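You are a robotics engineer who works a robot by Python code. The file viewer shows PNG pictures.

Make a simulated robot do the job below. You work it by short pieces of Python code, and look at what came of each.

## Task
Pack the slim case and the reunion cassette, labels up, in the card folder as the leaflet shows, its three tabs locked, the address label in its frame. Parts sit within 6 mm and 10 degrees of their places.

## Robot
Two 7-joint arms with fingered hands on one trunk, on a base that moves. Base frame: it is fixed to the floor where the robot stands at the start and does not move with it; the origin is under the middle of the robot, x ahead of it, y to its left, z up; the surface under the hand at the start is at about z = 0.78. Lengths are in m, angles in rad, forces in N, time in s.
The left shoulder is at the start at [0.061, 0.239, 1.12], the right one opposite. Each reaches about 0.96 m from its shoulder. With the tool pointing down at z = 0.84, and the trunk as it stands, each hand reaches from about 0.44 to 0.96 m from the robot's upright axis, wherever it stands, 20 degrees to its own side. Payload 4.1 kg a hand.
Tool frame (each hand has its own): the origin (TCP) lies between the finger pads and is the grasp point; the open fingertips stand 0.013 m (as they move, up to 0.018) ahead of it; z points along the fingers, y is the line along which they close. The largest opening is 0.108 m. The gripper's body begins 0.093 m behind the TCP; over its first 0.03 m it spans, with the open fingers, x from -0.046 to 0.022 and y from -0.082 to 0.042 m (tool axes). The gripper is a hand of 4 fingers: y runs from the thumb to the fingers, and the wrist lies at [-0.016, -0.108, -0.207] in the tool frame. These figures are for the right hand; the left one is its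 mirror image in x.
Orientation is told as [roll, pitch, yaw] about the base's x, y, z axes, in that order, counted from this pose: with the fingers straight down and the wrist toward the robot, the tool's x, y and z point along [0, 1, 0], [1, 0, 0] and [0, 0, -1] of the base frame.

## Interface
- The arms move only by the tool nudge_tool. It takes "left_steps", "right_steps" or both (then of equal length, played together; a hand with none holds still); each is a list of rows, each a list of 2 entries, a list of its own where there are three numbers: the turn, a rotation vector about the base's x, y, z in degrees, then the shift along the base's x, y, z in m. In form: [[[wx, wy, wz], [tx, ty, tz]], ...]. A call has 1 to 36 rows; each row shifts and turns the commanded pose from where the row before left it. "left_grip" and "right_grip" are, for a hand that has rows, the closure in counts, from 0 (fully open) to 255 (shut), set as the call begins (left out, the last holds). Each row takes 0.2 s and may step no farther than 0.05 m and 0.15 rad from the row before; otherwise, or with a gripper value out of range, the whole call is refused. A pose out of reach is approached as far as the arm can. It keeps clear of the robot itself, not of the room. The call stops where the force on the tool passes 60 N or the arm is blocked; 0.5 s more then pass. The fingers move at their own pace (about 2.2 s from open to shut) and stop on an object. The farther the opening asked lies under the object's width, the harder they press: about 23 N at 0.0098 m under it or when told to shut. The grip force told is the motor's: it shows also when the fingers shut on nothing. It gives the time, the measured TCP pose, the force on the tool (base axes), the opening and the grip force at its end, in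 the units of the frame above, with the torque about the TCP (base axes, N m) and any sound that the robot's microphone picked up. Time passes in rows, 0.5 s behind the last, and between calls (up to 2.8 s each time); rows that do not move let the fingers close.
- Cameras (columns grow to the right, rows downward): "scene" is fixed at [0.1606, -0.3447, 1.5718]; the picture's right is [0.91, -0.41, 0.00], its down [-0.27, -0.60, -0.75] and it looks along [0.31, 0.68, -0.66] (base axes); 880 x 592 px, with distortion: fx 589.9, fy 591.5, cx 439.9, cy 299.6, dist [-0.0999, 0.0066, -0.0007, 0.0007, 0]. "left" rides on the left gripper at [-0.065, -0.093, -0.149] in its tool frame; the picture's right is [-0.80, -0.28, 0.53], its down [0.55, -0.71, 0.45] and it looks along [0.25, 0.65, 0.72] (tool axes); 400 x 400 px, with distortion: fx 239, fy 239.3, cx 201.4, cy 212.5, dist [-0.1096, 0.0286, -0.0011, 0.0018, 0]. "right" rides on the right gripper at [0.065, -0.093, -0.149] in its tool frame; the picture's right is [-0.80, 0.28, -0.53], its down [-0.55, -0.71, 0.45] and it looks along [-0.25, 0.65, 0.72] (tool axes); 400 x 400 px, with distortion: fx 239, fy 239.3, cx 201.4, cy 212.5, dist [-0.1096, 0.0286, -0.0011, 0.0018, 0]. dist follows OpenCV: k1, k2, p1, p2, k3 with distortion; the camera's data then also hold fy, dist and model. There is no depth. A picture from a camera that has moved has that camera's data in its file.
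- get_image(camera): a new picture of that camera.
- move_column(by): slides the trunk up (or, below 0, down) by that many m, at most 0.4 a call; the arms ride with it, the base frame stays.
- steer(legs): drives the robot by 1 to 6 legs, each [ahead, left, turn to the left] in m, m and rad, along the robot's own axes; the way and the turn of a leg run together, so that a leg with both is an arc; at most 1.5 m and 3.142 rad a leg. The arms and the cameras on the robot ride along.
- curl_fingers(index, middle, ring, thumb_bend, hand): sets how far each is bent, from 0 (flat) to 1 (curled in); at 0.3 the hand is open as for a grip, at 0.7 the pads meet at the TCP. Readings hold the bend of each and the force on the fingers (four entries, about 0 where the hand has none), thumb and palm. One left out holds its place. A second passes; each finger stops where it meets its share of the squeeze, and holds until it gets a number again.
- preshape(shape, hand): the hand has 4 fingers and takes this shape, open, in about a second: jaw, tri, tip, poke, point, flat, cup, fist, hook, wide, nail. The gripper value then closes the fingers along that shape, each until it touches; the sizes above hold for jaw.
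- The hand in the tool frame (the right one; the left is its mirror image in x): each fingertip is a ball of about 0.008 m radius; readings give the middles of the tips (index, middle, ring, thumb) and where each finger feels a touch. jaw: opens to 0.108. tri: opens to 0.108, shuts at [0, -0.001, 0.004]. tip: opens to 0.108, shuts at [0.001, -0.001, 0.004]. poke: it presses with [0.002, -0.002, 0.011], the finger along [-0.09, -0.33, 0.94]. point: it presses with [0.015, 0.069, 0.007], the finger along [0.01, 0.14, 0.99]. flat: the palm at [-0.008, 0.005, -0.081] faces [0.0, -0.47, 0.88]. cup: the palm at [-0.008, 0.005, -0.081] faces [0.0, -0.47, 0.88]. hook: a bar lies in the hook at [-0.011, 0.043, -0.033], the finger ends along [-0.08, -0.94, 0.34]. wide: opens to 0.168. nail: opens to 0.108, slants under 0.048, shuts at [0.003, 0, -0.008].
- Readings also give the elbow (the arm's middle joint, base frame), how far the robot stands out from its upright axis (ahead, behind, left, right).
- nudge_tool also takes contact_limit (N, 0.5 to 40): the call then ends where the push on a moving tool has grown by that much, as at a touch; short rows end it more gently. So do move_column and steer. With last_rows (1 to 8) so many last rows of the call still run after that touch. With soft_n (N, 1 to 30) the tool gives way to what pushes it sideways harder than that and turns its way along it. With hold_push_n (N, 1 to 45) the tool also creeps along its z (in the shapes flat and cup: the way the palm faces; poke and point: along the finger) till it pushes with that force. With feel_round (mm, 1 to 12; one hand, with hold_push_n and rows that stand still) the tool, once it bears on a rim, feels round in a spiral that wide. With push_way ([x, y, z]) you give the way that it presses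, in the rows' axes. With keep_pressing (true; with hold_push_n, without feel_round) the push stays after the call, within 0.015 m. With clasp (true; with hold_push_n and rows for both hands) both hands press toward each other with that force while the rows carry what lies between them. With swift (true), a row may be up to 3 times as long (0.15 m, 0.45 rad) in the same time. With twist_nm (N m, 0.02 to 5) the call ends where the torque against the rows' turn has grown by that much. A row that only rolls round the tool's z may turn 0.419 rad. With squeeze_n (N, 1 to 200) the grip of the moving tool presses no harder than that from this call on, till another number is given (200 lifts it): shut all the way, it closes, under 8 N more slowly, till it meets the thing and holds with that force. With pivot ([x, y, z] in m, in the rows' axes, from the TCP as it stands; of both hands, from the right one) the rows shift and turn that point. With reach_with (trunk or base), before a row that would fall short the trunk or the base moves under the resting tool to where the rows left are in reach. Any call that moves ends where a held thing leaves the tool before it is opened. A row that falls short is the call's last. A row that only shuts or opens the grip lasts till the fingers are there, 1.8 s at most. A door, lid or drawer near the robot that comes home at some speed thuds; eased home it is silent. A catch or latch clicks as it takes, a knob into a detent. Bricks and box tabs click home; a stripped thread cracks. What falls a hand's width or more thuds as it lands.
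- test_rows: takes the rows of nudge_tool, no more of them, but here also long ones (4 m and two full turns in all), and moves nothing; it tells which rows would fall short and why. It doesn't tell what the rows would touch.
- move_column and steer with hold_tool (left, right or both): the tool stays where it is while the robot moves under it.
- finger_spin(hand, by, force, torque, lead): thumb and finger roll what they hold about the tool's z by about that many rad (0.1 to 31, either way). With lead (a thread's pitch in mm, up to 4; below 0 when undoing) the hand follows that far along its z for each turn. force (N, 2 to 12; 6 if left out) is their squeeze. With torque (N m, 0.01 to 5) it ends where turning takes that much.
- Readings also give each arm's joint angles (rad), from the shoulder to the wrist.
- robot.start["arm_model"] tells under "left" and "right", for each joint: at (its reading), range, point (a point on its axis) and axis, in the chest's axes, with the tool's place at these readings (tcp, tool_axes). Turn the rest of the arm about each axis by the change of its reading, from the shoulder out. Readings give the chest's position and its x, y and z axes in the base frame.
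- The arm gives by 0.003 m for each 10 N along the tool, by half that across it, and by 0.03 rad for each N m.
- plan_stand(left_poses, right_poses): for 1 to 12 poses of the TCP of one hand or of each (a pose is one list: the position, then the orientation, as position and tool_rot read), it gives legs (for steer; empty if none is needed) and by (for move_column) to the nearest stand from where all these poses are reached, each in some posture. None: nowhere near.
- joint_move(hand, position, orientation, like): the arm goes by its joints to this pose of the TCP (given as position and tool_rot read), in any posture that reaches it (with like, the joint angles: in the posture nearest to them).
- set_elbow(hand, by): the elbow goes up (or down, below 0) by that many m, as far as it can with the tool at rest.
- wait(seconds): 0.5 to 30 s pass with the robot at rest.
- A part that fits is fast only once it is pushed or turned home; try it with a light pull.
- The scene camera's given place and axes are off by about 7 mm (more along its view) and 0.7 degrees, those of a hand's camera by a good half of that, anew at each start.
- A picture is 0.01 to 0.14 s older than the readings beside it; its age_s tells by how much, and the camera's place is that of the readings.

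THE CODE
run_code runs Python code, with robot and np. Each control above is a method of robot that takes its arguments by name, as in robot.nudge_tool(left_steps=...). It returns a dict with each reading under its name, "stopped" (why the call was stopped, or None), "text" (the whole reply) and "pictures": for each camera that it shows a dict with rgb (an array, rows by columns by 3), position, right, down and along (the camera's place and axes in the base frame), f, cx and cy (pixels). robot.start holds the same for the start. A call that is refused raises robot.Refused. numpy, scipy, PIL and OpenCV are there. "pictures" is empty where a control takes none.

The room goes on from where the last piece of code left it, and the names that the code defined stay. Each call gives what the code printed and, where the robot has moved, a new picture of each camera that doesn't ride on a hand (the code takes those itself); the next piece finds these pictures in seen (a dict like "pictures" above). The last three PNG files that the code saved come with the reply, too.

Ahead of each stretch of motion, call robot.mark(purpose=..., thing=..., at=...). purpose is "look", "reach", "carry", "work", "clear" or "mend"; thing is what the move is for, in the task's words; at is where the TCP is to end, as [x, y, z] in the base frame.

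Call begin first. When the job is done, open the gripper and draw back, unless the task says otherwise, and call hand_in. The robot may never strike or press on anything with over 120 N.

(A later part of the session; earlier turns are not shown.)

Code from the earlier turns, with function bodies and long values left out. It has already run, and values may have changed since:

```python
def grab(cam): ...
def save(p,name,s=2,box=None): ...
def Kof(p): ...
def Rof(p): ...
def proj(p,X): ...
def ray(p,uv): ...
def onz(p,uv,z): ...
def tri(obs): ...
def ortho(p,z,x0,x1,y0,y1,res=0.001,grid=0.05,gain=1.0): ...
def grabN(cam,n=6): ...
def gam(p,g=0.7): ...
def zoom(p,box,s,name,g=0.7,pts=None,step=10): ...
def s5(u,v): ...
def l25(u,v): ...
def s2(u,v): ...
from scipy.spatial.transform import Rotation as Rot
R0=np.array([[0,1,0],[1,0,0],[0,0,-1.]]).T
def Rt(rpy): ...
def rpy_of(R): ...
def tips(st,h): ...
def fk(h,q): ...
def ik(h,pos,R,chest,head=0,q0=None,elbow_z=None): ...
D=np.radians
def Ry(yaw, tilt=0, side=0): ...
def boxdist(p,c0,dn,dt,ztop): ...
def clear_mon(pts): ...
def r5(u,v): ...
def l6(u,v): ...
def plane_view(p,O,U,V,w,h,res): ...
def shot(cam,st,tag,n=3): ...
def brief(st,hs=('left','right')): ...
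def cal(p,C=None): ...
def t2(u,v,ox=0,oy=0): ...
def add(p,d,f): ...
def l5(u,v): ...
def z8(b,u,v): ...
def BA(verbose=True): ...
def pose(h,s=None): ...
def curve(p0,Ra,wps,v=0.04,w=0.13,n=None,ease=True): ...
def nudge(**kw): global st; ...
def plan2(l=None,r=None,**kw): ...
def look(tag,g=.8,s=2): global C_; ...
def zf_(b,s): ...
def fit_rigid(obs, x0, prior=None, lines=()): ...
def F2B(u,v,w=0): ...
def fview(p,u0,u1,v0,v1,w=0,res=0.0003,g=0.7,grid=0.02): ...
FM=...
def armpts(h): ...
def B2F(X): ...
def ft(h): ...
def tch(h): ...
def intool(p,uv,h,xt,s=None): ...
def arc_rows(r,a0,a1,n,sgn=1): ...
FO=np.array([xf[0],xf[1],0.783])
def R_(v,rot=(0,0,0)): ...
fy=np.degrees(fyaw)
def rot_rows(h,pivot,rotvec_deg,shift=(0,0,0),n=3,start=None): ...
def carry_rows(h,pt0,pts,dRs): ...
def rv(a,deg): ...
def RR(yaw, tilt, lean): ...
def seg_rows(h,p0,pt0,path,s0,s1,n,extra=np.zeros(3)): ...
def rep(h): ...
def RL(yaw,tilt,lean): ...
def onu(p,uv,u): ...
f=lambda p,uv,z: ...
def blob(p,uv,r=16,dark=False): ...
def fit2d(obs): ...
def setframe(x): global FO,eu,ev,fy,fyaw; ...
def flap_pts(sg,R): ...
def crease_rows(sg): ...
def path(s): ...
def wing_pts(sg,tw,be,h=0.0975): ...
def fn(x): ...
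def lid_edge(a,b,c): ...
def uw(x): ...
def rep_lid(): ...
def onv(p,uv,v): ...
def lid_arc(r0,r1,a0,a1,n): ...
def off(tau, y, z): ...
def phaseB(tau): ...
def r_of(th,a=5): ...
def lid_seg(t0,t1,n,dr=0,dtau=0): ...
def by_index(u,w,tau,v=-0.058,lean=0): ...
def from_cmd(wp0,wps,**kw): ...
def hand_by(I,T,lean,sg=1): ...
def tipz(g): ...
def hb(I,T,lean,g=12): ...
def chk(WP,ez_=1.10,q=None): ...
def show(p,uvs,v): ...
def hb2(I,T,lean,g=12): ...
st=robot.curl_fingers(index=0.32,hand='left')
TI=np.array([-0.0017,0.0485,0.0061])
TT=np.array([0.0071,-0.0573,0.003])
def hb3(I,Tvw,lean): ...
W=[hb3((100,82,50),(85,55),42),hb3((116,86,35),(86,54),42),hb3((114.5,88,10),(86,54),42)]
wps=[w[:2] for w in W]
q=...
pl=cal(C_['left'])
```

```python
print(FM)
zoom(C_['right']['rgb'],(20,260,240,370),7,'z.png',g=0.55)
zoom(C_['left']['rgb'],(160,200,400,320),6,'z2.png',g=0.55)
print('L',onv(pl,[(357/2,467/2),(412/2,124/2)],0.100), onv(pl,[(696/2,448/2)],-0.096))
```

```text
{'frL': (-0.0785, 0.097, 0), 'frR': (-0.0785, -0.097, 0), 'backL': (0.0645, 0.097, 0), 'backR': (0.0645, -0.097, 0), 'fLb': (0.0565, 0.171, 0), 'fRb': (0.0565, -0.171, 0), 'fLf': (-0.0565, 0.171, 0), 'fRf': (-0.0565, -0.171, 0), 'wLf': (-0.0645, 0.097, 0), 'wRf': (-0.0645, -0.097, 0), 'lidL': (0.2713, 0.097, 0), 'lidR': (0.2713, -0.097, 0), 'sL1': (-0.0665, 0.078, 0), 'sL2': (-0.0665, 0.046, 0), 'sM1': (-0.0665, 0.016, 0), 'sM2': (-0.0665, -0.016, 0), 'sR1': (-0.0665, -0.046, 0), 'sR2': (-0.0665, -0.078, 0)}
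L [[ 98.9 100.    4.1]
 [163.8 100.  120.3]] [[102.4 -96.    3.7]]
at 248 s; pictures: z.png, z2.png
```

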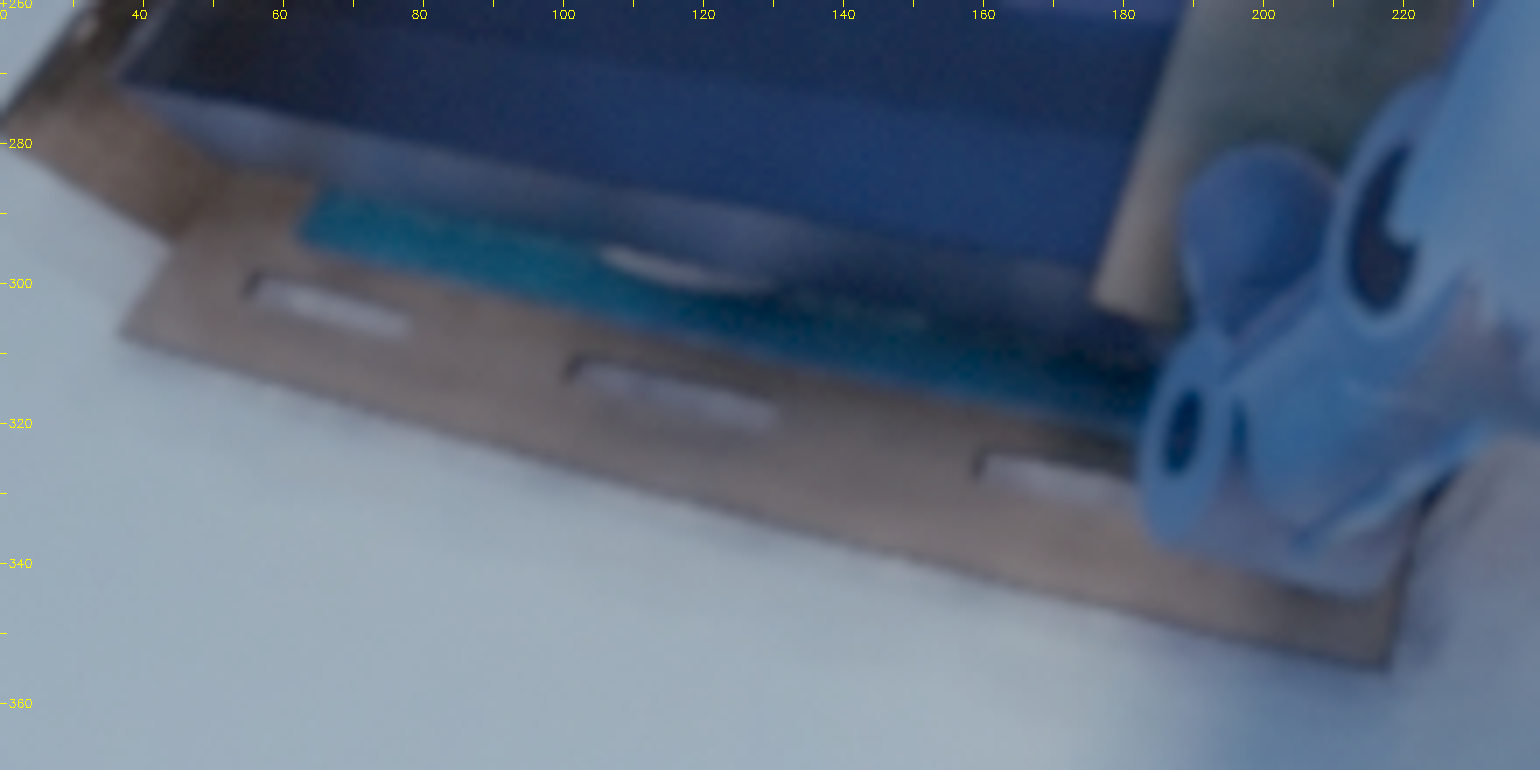

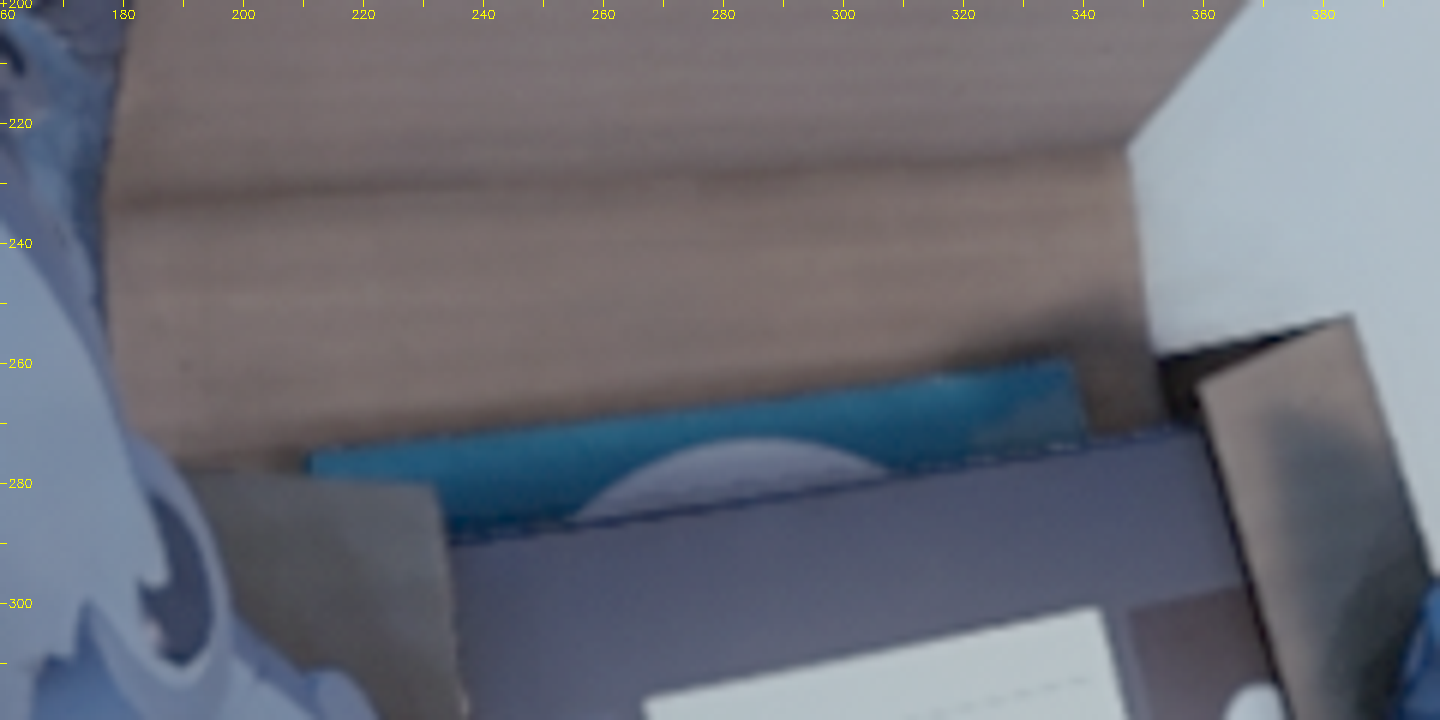

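```python
obs=[(C_['right'],FM['frL'],(36.8,307)),(C_['right'],FM['frR'],(217.7,354.5)),(C_['right'],FM['sL1'],(55,300.5)),(C_['right'],FM['sL2'],(78,306)),(C_['right'],FM['sM1'],(100.5,312.3)),(C_['right'],FM['sM2'],(130,318.7)),(C_['right'],FM['sR1'],(158.6,325.7)),
     (C_['left'],(0.1025,0.097,0.0048),(177,234.5)),(C_['left'],(0.1025,-0.097,0.0048),(347.5,224))]
x,r=fit2d(obs); print(x,r, FO, fy); setframe(x); print(ft('left'),tch('left'))
TI=np.array([-0.0006,0.052,0.0062])
W=[hb3((114,89,8.5),(85,54),42),hb3((110,89,11),(85,54),42),hb3((106,88.5,18),(85,54),42)]
print([w[2] for w in W]); wps=[w[:2] for w in W]
robot.mark(purpose='work',thing='back wall of the card folder',at=wps[-1][0].tolist())
nudge(**plan2(l=wps,v=0.003,w=0.025),contact_limit=11); rep('left'); rep('right'); print(st['left_fingertips'])
look('b')
pr=cal(C_['right']); pl=cal(C_['left'])
```

```text
[0.380691   0.55375911 2.52434612] [-0.4  0.2 -1.4 -0.4  0.4 -0.6 -0.2 -0.3  0.9 -0.6 -0.2 -0.2  1.3 -0.4
  0.9  1.7 -0.6  1.5] [0.38466435 0.55233543 0.783     ] 1.3110051274567516
[[124.8, 84.7, 13.3], [86.0, 129.0, 71.2], [79.2, 148.3, 68.5], [23.8, 84.3, 55.9]] [[122.0, 96.8, 38.1], None, None, [24.1, 80.2, 49.6]]
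[array([14., 85., 54.]), array([ 9., 85., 54.]), array([ 3., 85., 54.])]
250.4 None [-41.7  21.    8.9] F [1.9 2.  0.6] ff [1.6, 0.1, 0.0, 0.0, 1.1, 0.0] 
   tips [112.0, 92.1, 15.2] [1.2, 86.3, 52.9] touch [[104.2, 97.2, 31.4], None, None, [1.1, 81.1, 46.2]]
250.4 None [47.3  0.7  0.6] F [-0.3  0.1 21.6] ff [13.8, 0.0, 0.1, 0.1, 8.1, 0.0] 
   tips [2.6, -86.6, 40.2] [-48.1, -87.8, 41.2] touch [[-1.1, -85.0, 31.8], None, None, [-43.9, -85.0, 32.1]]
[[-0.0002, 0.0607, 0.0036], [0.0087, -0.0038, -0.054], [0.0264, -0.0074, -0.0639], [0.0076, -0.0562, 0.0025]]
at 250 s; pictures: scene, hands.png
```

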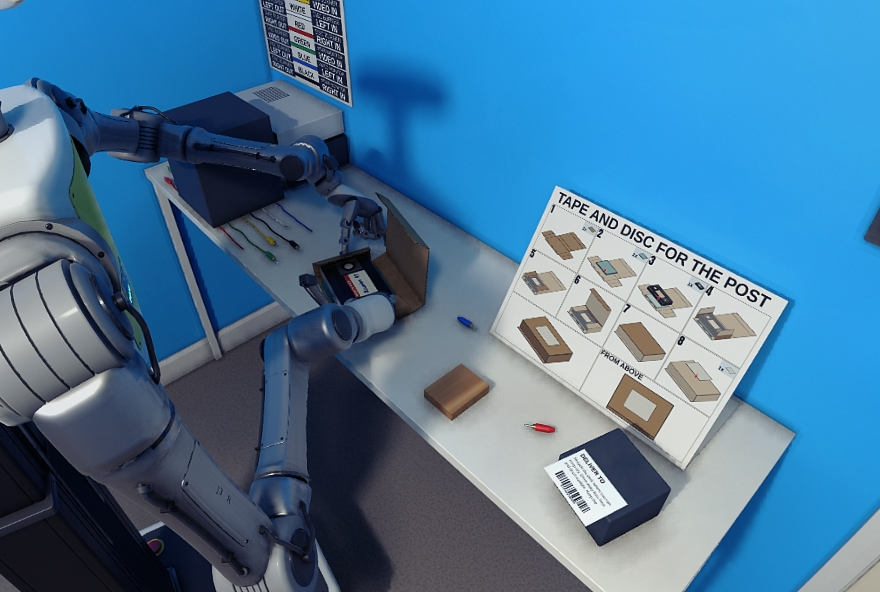

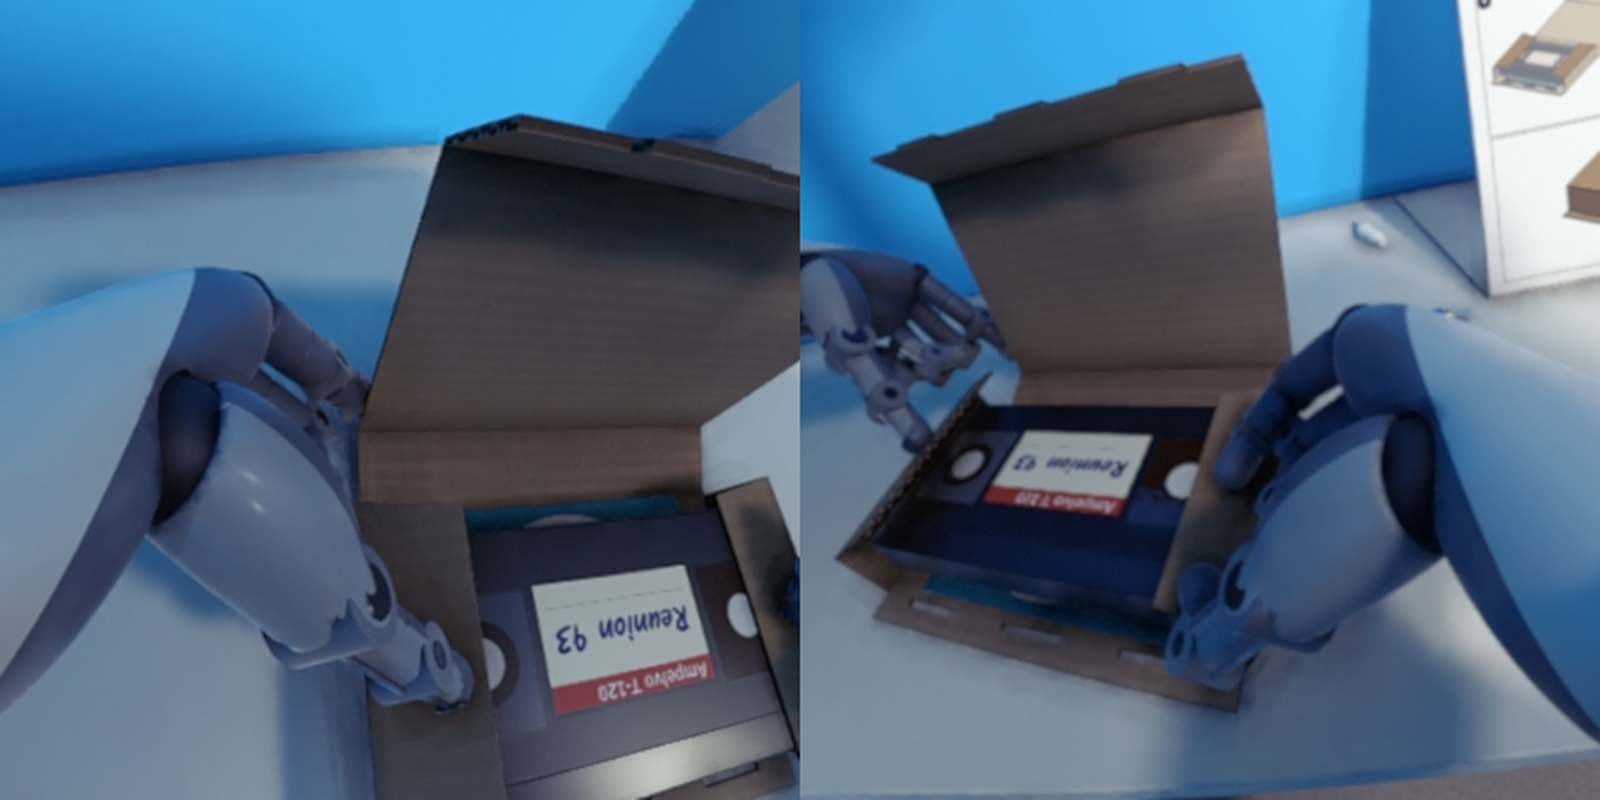

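```python
TI=np.array([-0.0002,0.0600,0.0038]); TT=np.array([0.0074,-0.0567,0.0027])
W=[hb3((106.5,90.5,16.5),(86,53),42),hb3((103,90,21.5),(86,53),42),hb3((98,89,27),(86,53),42)]
print([w[2] for w in W]); wps=[w[:2] for w in W]
robot.mark(purpose='work',thing='back wall of the card folder',at=wps[-1][0].tolist())
nudge(**plan2(l=wps,v=0.003,w=0.025),contact_limit=11); rep('left'); rep('right'); print(st['left_fingertips'])
look('b')
pr=cal(C_['right']); pl=cal(C_['left'])
```

```text
[array([-5., 86., 53.]), array([-10.,  86.,  53.]), array([-16.,  86.,  53.])]
252.4 None [-42.2  14.2   7.3] F [6.4 3.2 2.1] ff [6.6, 0.0, 0.1, 0.1, 0.8, 0.0] 
   tips [98.7, 89.0, 30.2] [-11.9, 87.8, 53.4] touch [[94.1, 89.4, 27.8], None, None, [-11.0, 83.0, 47.0]]
252.4 None [47.3  0.9  0.9] F [-0.9 -0.6 20.3] ff [11.6, 0.0, 0.0, 0.0, 9.6, 0.1] 
   tips [3.5, -86.8, 40.7] [-48.6, -87.5, 40.9] touch [[-0.8, -84.3, 31.7], None, None, [-44.2, -84.6, 31.8]]
[[-0.0014, 0.0564, 0.0045], [0.0087, -0.0038, -0.054], [0.0264, -0.0074, -0.0639], [0.0076, -0.0562, 0.0025]]
at 253 s; pictures: scene, hands.png
```

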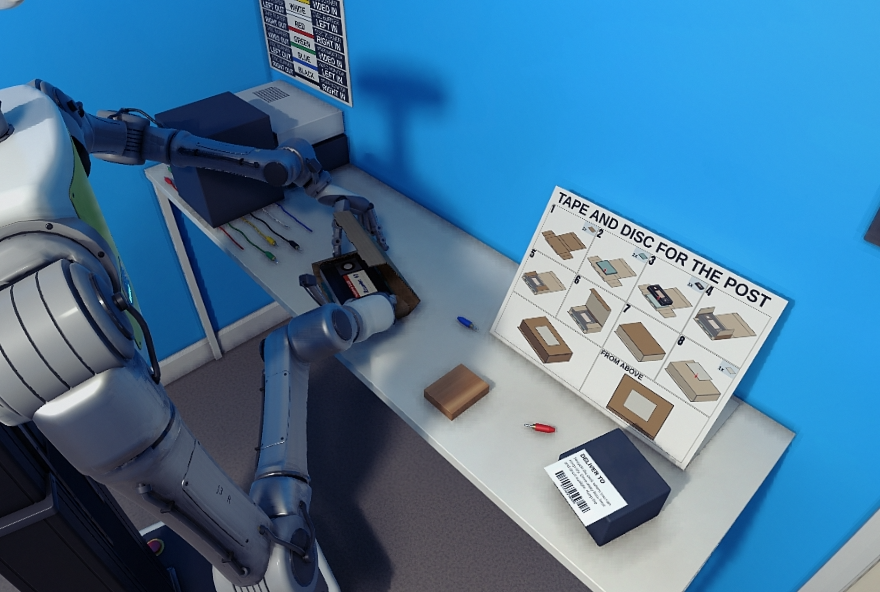

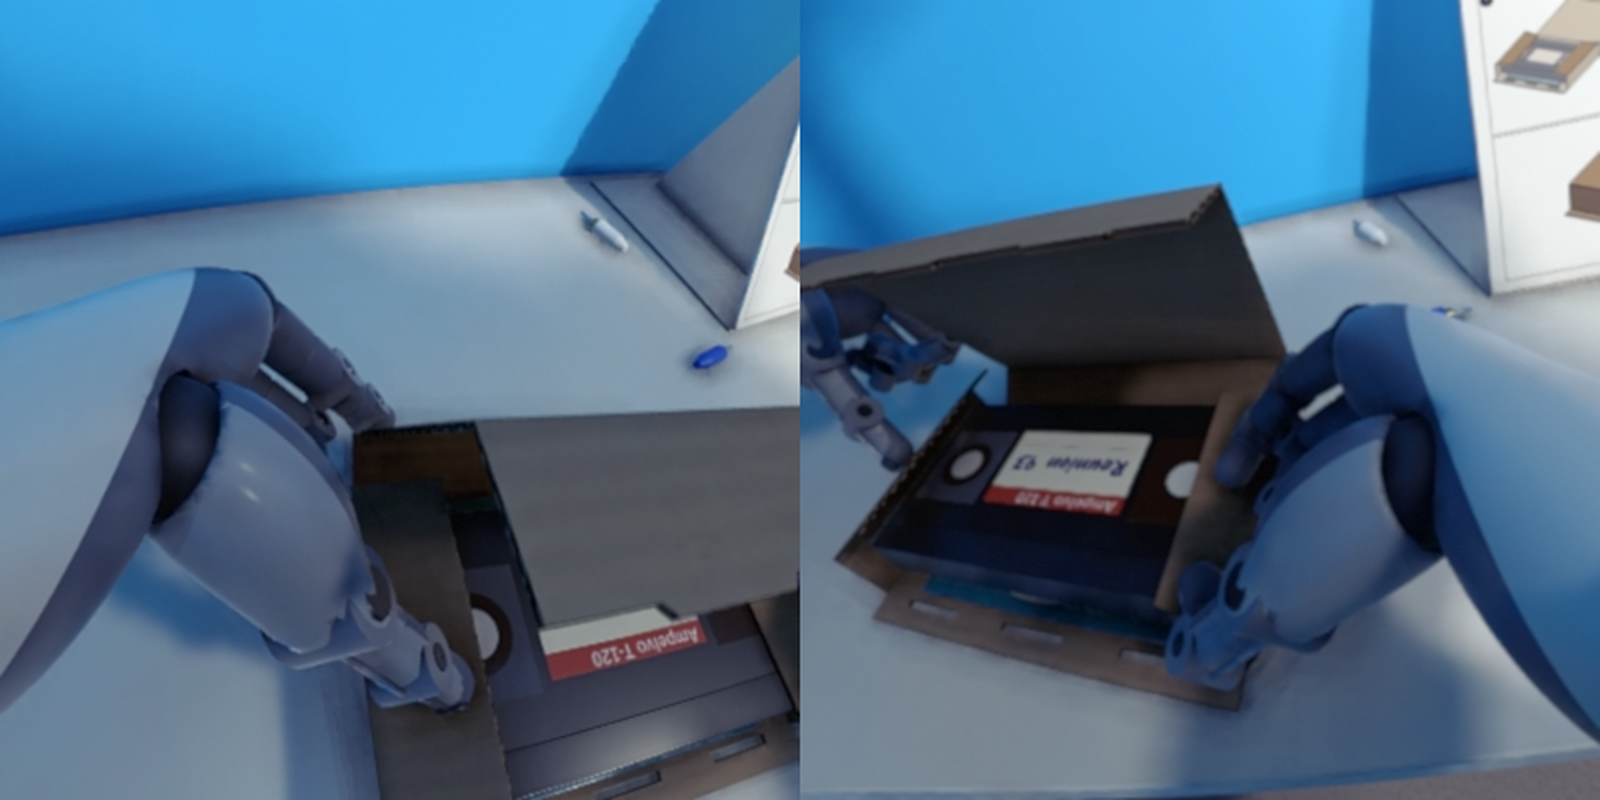

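```python
print('R left edge',onv(pr,[((1008-800)/2,368/2)],0.097))
print('R right edge',onv(pr,[((1284-800)/2,358/2),((1221-800)/2,184/2),((1190-800)/2,222/2)],-0.097))
print('L left edge',onv(pl,[(354/2,434/2),(476/2,425/2),(541/2,628/2)],0.097))
print(tri([(pr,((1008-800)/2,368/2)),(pl,(354/2,434/2))]) if True else '')
zoom(C_['scene']['rgb'],(290,190,450,340),6,'z.png',g=0.55)
```

```text
R left edge [[89.9 97.  23.1]]
R right edge [[ 80.3 -97.   33.4]
 [ 29.2 -97.  140.9]
 [ -3.4 -97.  143.3]]
L left edge [[ 98.   97.   13.1]
 [ 30.1  97.  136.6]
 [ -6.6  97.  140.3]]
(array([0.46856825, 0.65668432, 0.80490523]), [array([ 0.2, -0.5]), array([-0.2,  0.8])])
at 253 s; pictures: z.png
```

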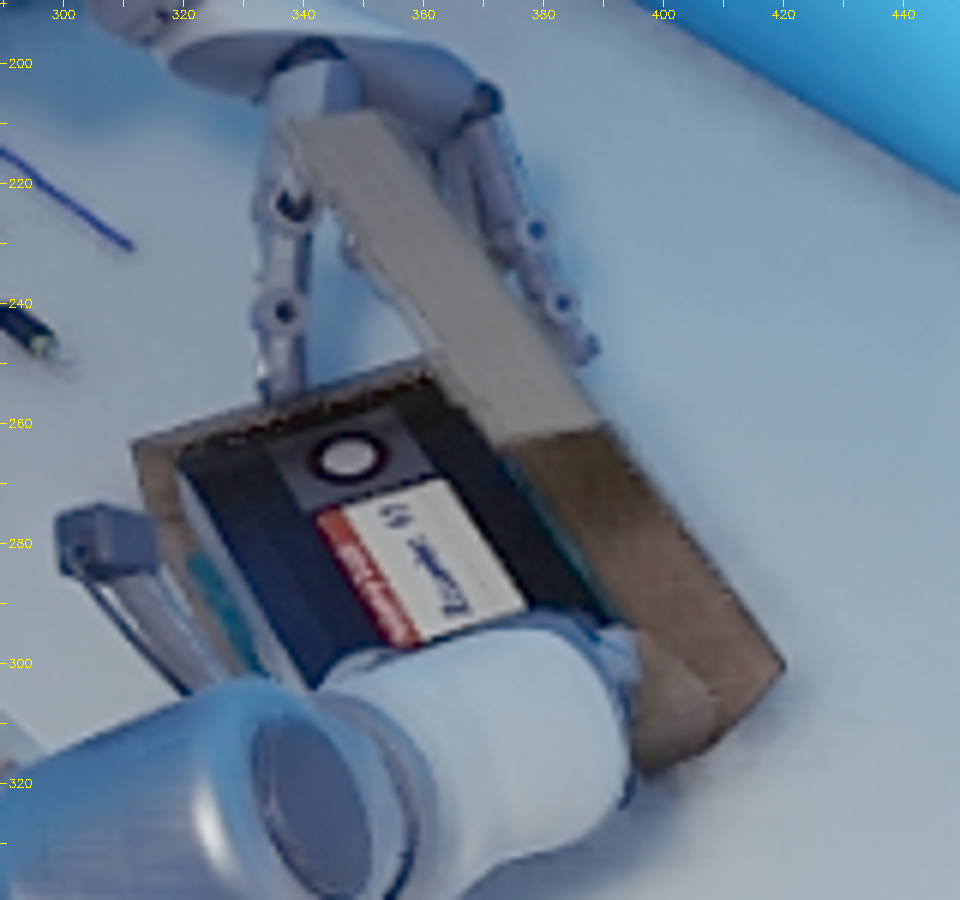

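```python
print(st['left_fingertips'])
TI=np.array(st['left_fingertips'][0]); TT=np.array(st['left_fingertips'][3])
def pol(rho,phi,v): return (66.5+rho*np.cos(D(phi)),v,rho*np.sin(D(phi)))
W=[hb3(pol(44,52,88),(87,53),42),hb3(pol(43.7,61,87),(87,53),42),hb3(pol(43.5,70,86),(86,52.5),42)]
print([w[2] for w in W]); wps=[w[:2] for w in W]
robot.mark(purpose='work',thing='back wall of the card folder',at=wps[-1][0].tolist())
nudge(**plan2(l=wps,v=0.003,w=0.025),contact_limit=8); rep('left'); rep('right'); print(st['left_fingertips'])
look('b')
pr=cal(C_['right']); pl=cal(C_['left'])
```

```text
[[-0.0014, 0.0564, 0.0045], [0.0087, -0.0038, -0.054], [0.0264, -0.0074, -0.0639], [0.0076, -0.0562, 0.0025]]
[array([-18.,  87.,  53.]), array([-24.,  87.,  53.]), array([-31.,  86.,  53.])]
254.7 None [-41.7   8.2   7. ] F [5.8 4.6 6.2] ff [7.4, 0.0, 0.0, 0.0, 0.6, 0.0] 
   tips [76.7, 86.1, 40.9] [-29.1, 86.2, 52.4] touch [[71.9, 86.6, 36.6], None, None, [-29.9, 81.7, 45.6]]
254.7 None [47.3  0.8  0.7] F [-1.9  0.5 21.7] ff [14.3, 0.0, 0.0, 0.1, 7.0, 0.0] 
   tips [3.5, -87.0, 41.0] [-48.5, -87.6, 41.1] touch [[-1.0, -84.4, 31.5], None, None, [-44.6, -85.2, 31.7]]
[[-0.0015, 0.0509, 0.0057], [0.0087, -0.0038, -0.054], [0.0264, -0.0074, -0.0639], [0.0071, -0.0552, 0.0029]]
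at 255 s; pictures: scene, hands.png
```

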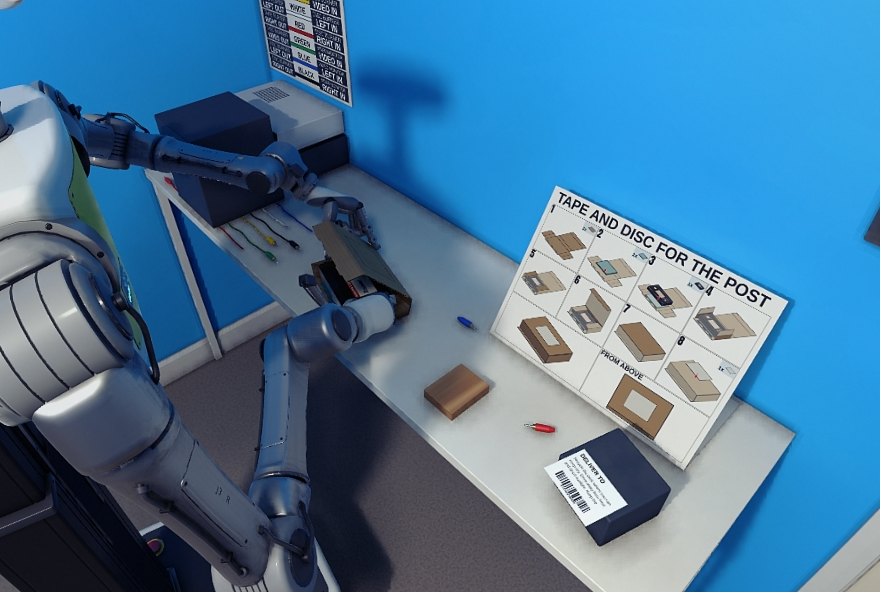

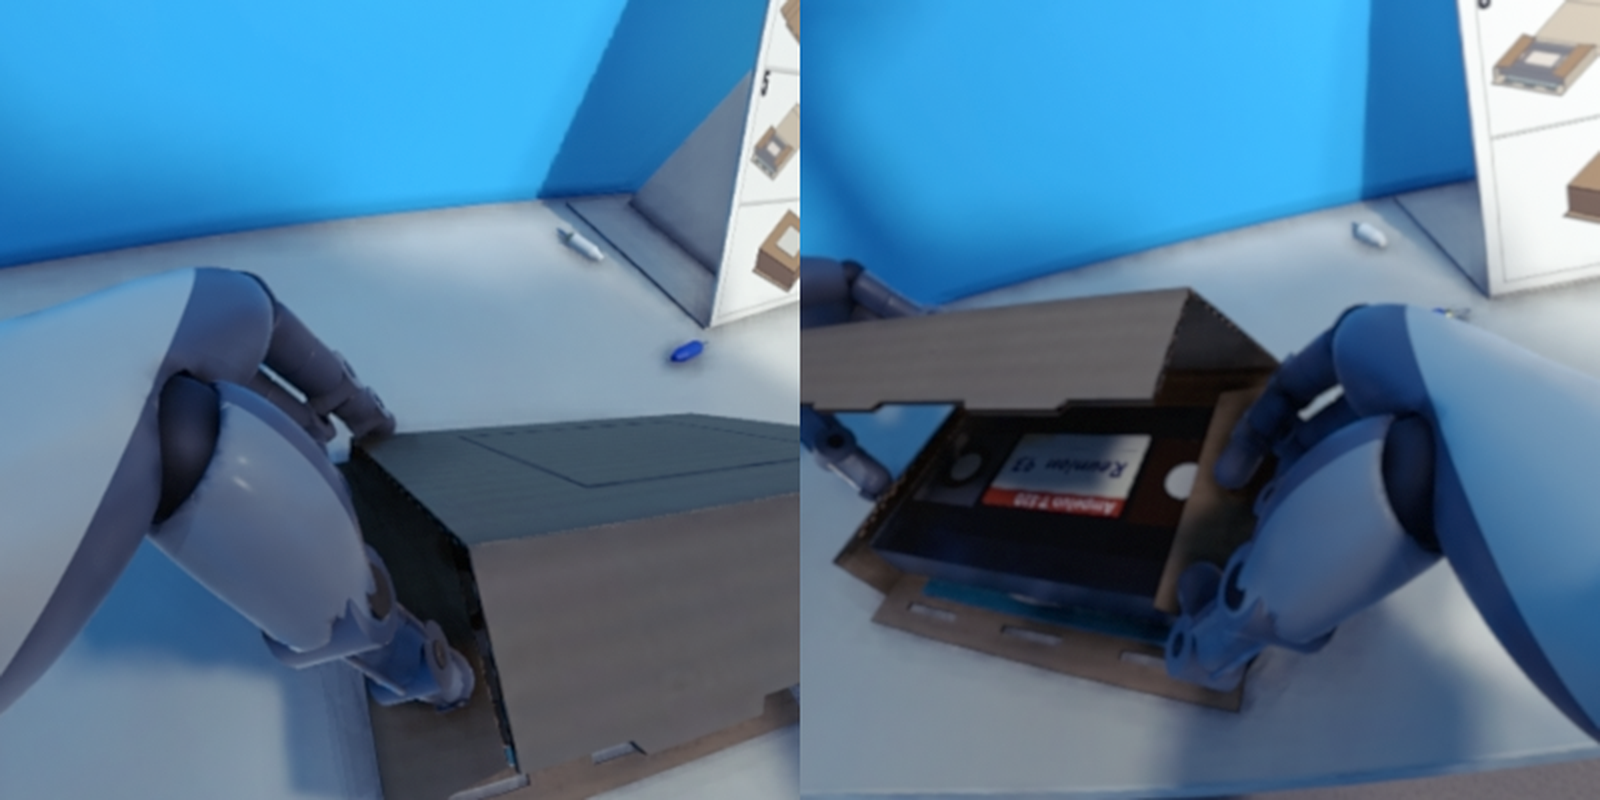

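```python
def ab(pt):
    d=np.array(pt)-np.array([66.5,0]); L=np.linalg.norm(d); b=np.degrees(np.arccos((L*L-133.5**2-36.5**2)/(2*133.5*36.5)))
    a=np.degrees(np.arctan2(d[1],d[0]))-np.degrees(np.arcsin(133.5*np.sin(D(b))/L)); return round(a,1),round(b,1),round(a+b,1)
A=onv(pr,[((1187-800)/2,289/2),((1155-800)/2,399/2)],-0.097); B=onv(pl,[(352/2,440/2),(470/2,545/2),(528/2,778/2)],0.097)
print(A,B,ab(A[0][[0,2]]),ab(B[1][[0,2]]))
zoom(C_['scene']['rgb'],(290,190,450,340),6,'z.png',g=0.55)
```

```text
[[-15.5 -97.  130.7]
 [-47.8 -97.  123.2]] [[ 78.5  97.   22.6]
 [-16.8  97.  128. ]
 [-54.9  97.  125.7]] (np.float64(72.6), np.float64(61.5), np.float64(134.1)) (np.float64(70.9), np.float64(64.7), np.float64(135.5))
at 255 s; pictures: z.png
```

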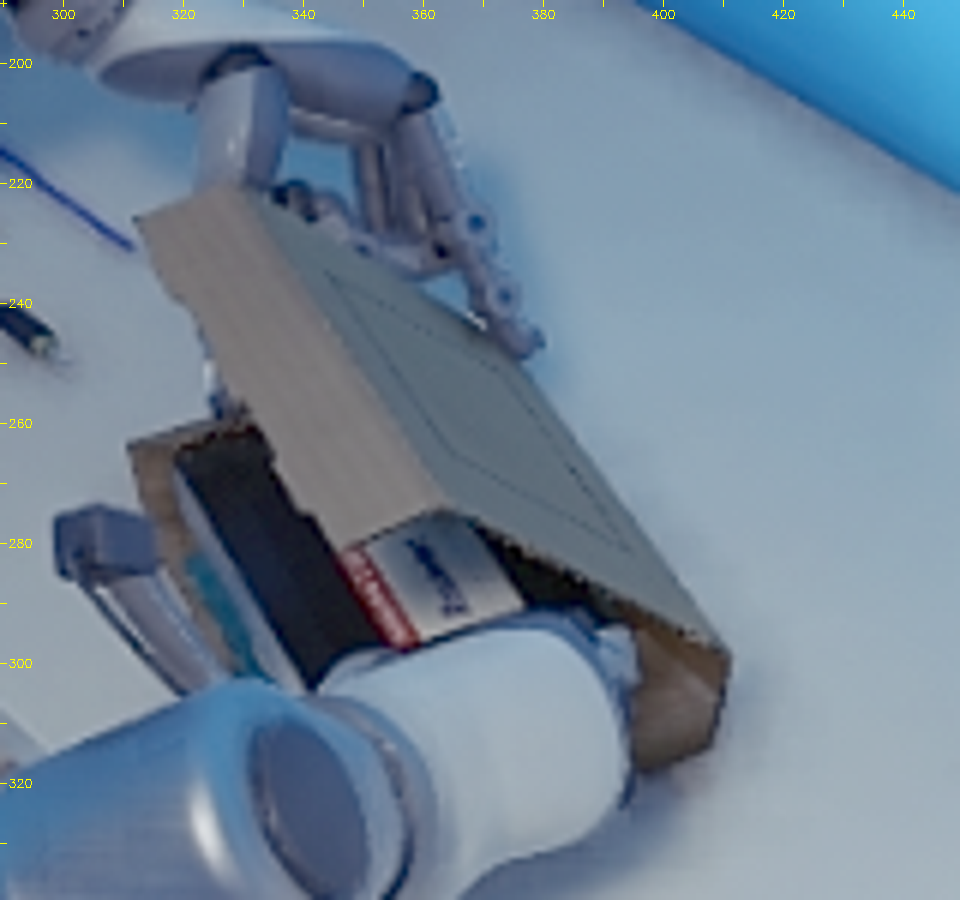

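```python
TI=np.array(st['left_fingertips'][0]); TT=np.array(st['left_fingertips'][3])
W=[hb3((72,87,42.5),(87,52),41.7),hb3((67.5,88,44),(88,51),41.7)]
print([w[2] for w in W]); wps=[w[:2] for w in W]
robot.mark(purpose='work',thing='back wall of the card folder',at=wps[-1][0].tolist())
nudge(**plan2(l=wps,v=0.0025,w=0.025),contact_limit=7); rep('left'); rep('right'); print(st['left_fingertips'])
look('b')
pr=cal(C_['right']); pl=cal(C_['left'])
```

```text
[array([-34.,  87.,  52.]), array([-39.,  88.,  51.])]
256.0 None [-41.7   5.7   6.7] F [6.4 4.7 4.4] ff [7.2, 0.0, 0.0, 0.1, 0.8, 0.0] 
   tips [66.3, 86.4, 42.8] [-40.8, 86.8, 50.2] touch [[62.3, 86.2, 40.2], None, None, [-41.8, 82.8, 43.8]]
256.0 None [47.3  0.9  0.8] F [-2.5 -1.2 22.3] ff [13.2, 0.0, 0.0, 0.0, 8.7, 0.0] 
   tips [2.0, -86.7, 41.8] [-50.1, -87.4, 42.0] touch [[-2.7, -83.2, 32.6], None, None, [-45.2, -85.3, 32.8]]
[[-0.0011, 0.0518, 0.006], [0.0087, -0.0038, -0.054], [0.0264, -0.0074, -0.0639], [0.0071, -0.0552, 0.0029]]
at 256 s; pictures: scene, hands.png
```

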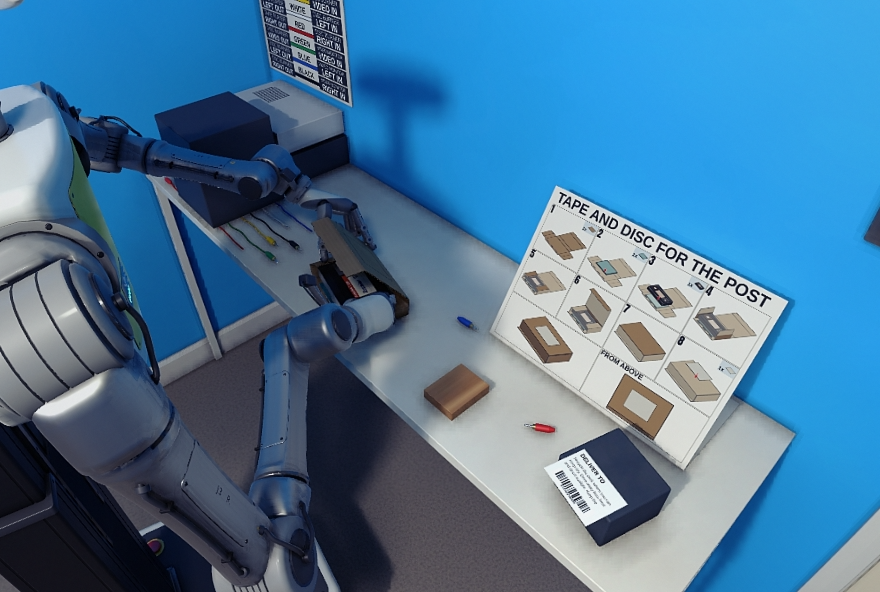

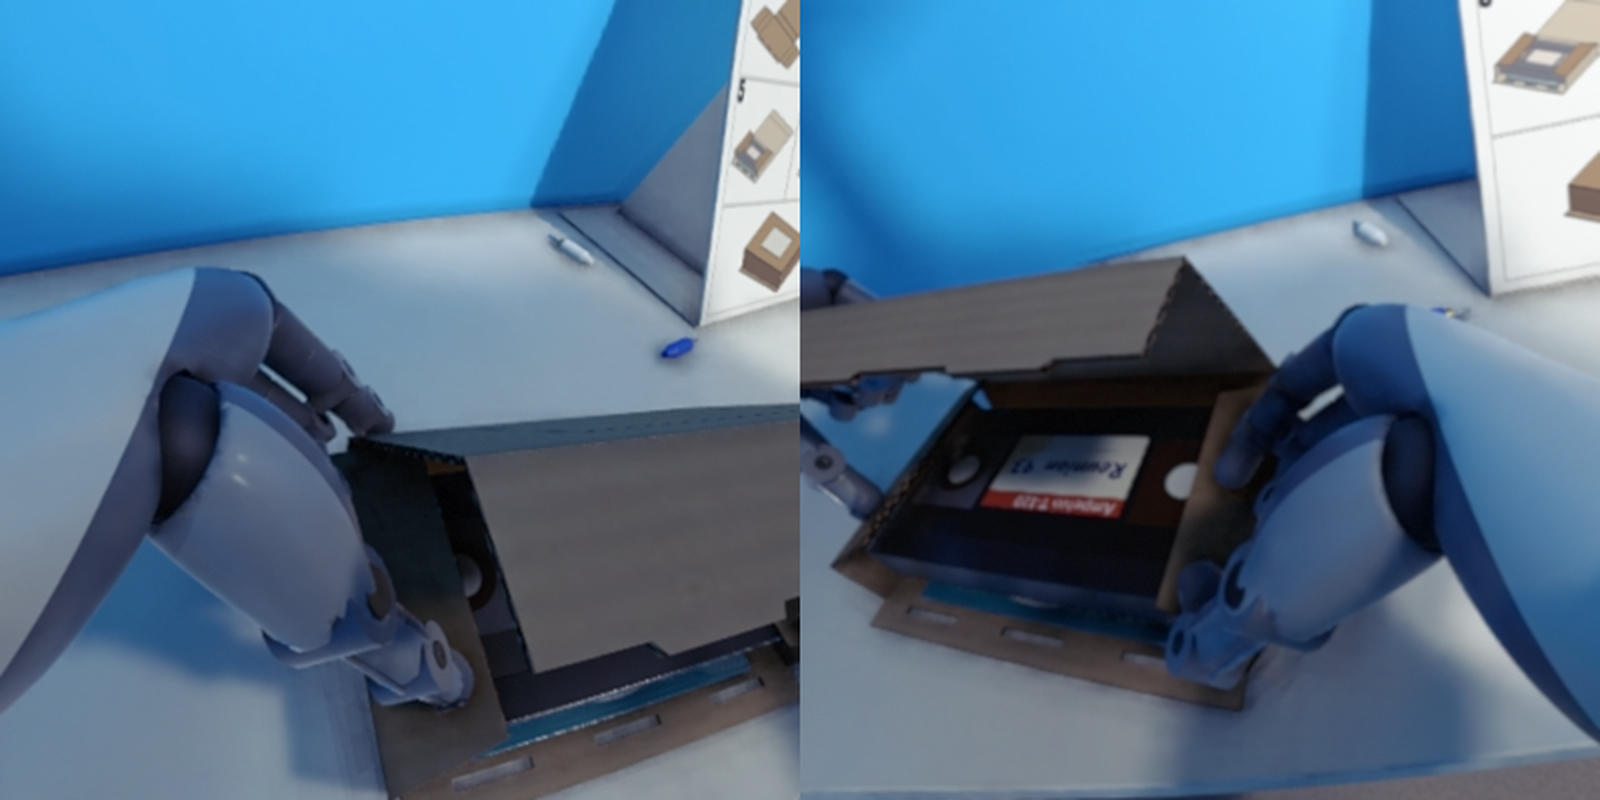

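```python
zoom(C_['right']['rgb'],(0,250,240,370),6,'z.png',g=0.55)
zoom(C_['left']['rgb'],(160,200,400,400),5,'z2.png',g=0.55)
A=onv(pr,[((1183-800)/2,257/2),((1145-800)/2,354/2)],-0.097); B=onv(pl,[(349/2,440/2),(466/2,457/2),(532/2,672/2)],0.097)
print(A,B,ab(A[0][[0,2]]),ab(B[1][[0,2]]))
zoom(C_['scene']['rgb'],(290,190,450,340),6,'z3.png',g=0.55)
```

```text
[[-13.6 -97.  139. ]
 [-45.9 -97.  134.3]] [[ 68.7  97.   28.7]
 [-18.7  97.  140.8]
 [-53.9  97.  139.3]] (np.float64(82.1), np.float64(47.5), np.float64(129.6)) (np.float64(93.0), np.float64(35.5), np.float64(128.6))
at 256 s; pictures: z.png, z2.png, z3.png
```

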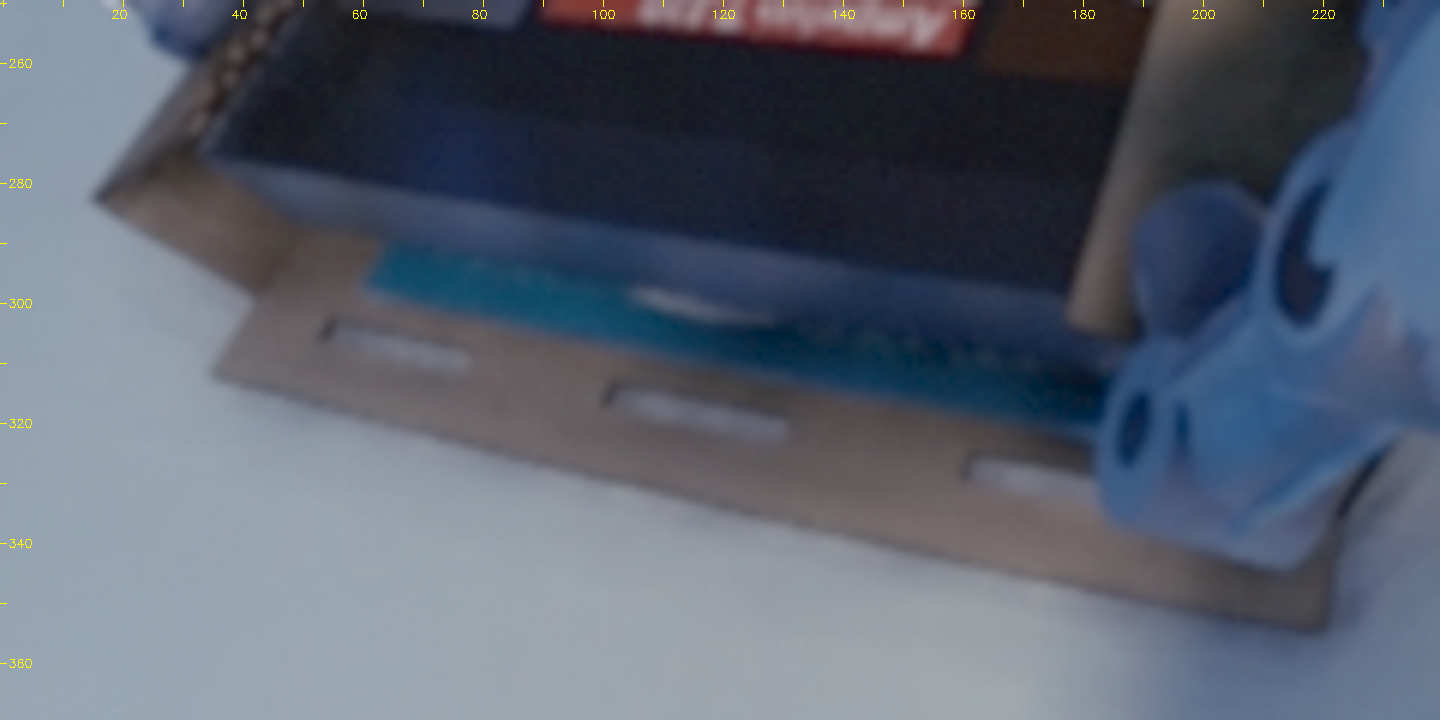

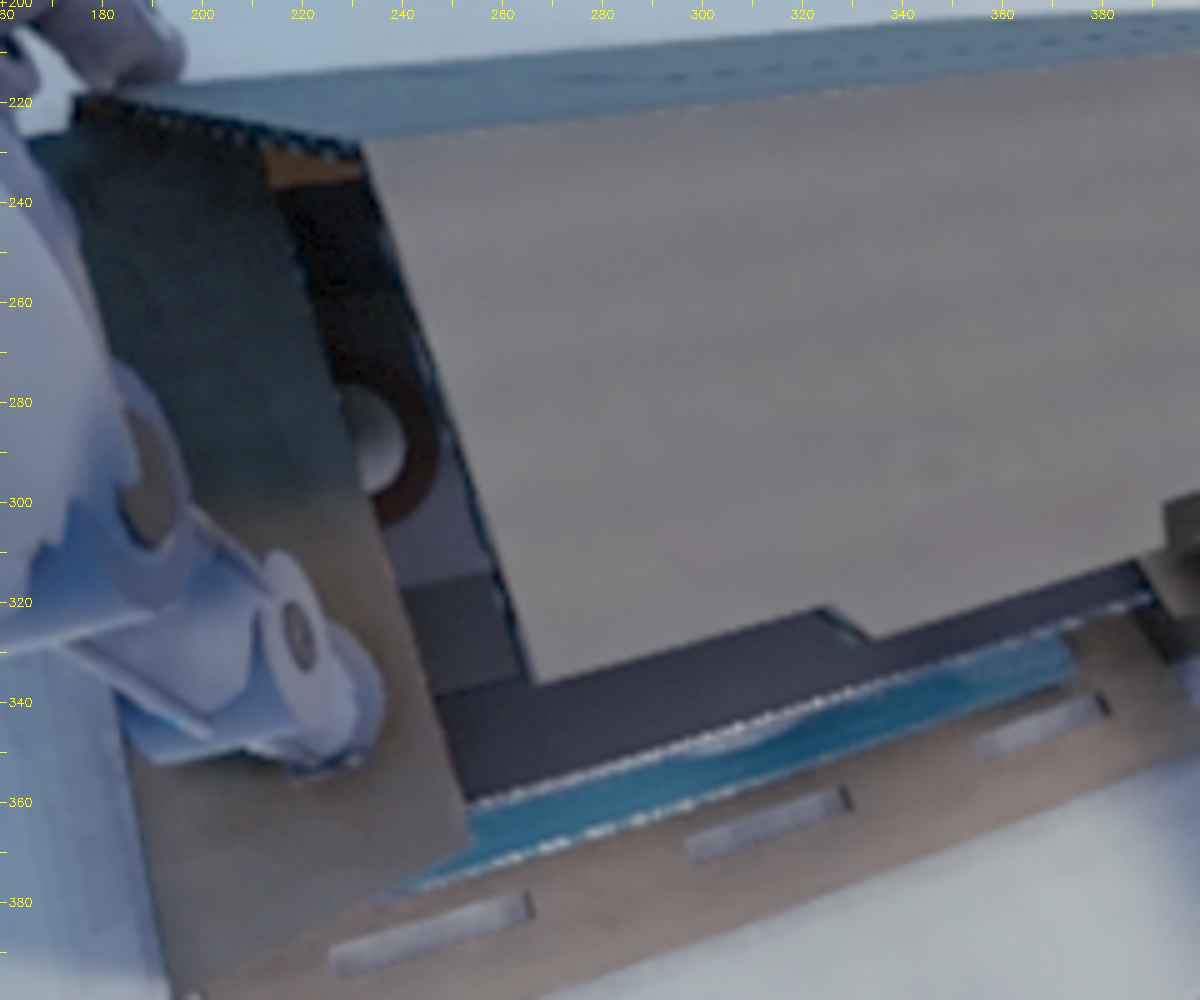

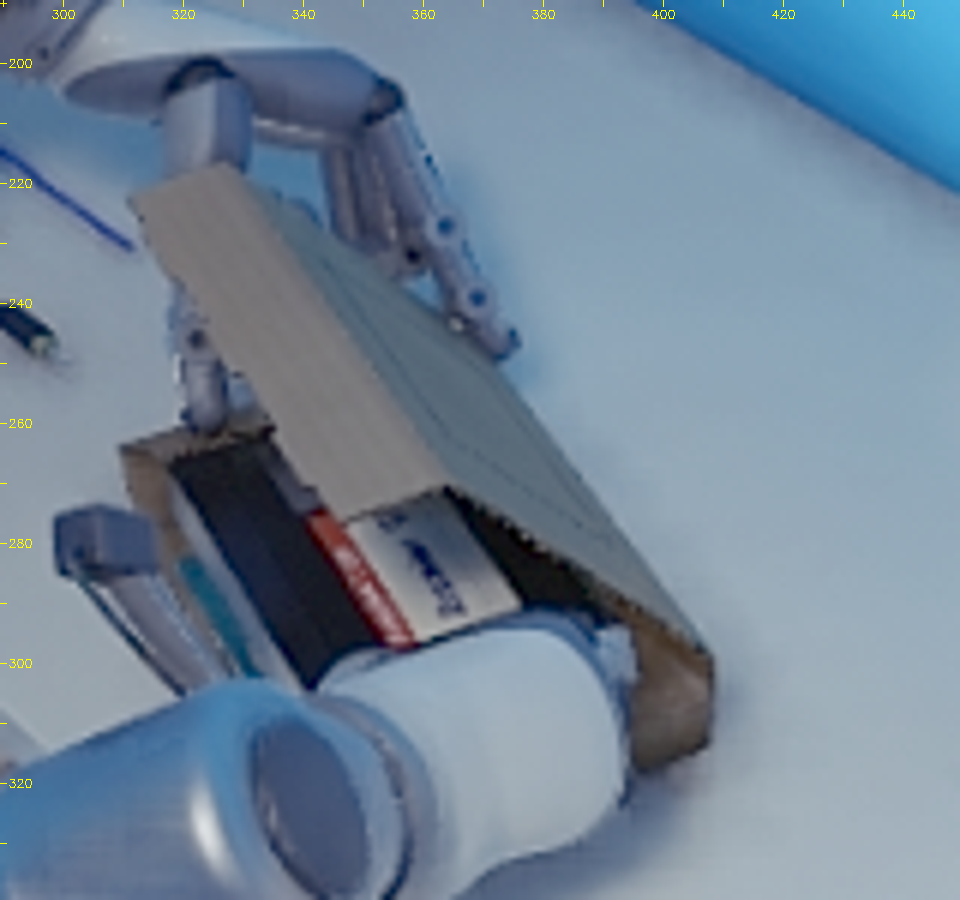

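```python
obs=[(C_['right'],FM['frL'],(34.8,312)),(C_['right'],FM['frR'],(220.7,354.5)),(C_['right'],FM['sL1'],(53.3,304.5)),(C_['right'],FM['sL2'],(77.5,309.5)),(C_['right'],FM['sM1'],(100.5,315)),(C_['right'],FM['sM2'],(131,321)),(C_['right'],FM['sR1'],(160.3,327)),
     (C_['left'],FM['sL1'],(226,392.5)),(C_['left'],FM['sL2'],(265.8,380.3)),(C_['left'],FM['sM1'],(297,370.3)),(C_['left'],FM['sM2'],(329.3,359.5)),(C_['left'],FM['sR1'],(355.5,350)),(C_['left'],FM['sR2'],(381,340.5))]
x,r=fit2d(obs); print(x,r); print(fit2d(obs[:7])[0],fit2d(obs[7:])[0]); setframe(x); print(ft('left'),tch('left'),ft('right'))
A=onv(pr,[((1183-800)/2,257/2),((1145-800)/2,354/2)],-0.097); B=onv(pl,[(349/2,440/2),(466/2,457/2),(532/2,672/2)],0.097)
print(A,B,ab(A[0][[0,2]]),ab(B[1][[0,2]]))
ps=cal(C_['scene']); print(onv(ps,[(408.5,299),(408,314),(363.5,270.5),(346.5,276.5)],-0.097),onv(ps,[(328,216.5),(311,222.5)],0.097))
```

```text
[0.37776261 0.55326033 4.10987527] [ 1.1 -0.6 -1.7 -1.   1.8 -0.9  0.5 -0.6  1.7 -0.7  0.2 -0.6  1.4 -0.6
  0.9  1.2 -0.5  1.6  0.8  1.  -0.4  1.  -0.4  1.  -0.7  1.1]
[0.37688657 0.55364507 4.3488626 ] [0.37850865 0.55277147 3.94941319]
[[71.6, 84.8, 42.8], [18.0, 129.7, 86.3], [13.1, 149.3, 82.3], [-35.5, 88.2, 50.2]] [[67.6, 84.7, 40.2], None, None, [-36.5, 84.2, 43.8]] [[2.5, -86.5, 41.8], [-29.9, -121.9, 64.2], [-35.3, -141.7, 57.0], [-49.5, -85.7, 42.0]]
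[[-15.  -97.  139.8]
 [-48.4 -97.  136.3]] [[ 68.2  97.   37.1]
 [-12.1  97.  139.2]
 [-47.9  97.  135.6]] (np.float64(85.4), np.float64(43.8), np.float64(129.2)) (np.float64(80.4), np.float64(48.9), np.float64(129.4))
[[ 69.8 -97.   38. ]
 [ 67.2 -97.   -0.4]
 [-15.3 -97.  140.7]
 [-47.8 -97.  139.5]] [[-11.7  97.  140.7]
 [-47.8  97.  138. ]]
at 256 s; pictures: none, as the robot has not moved
```

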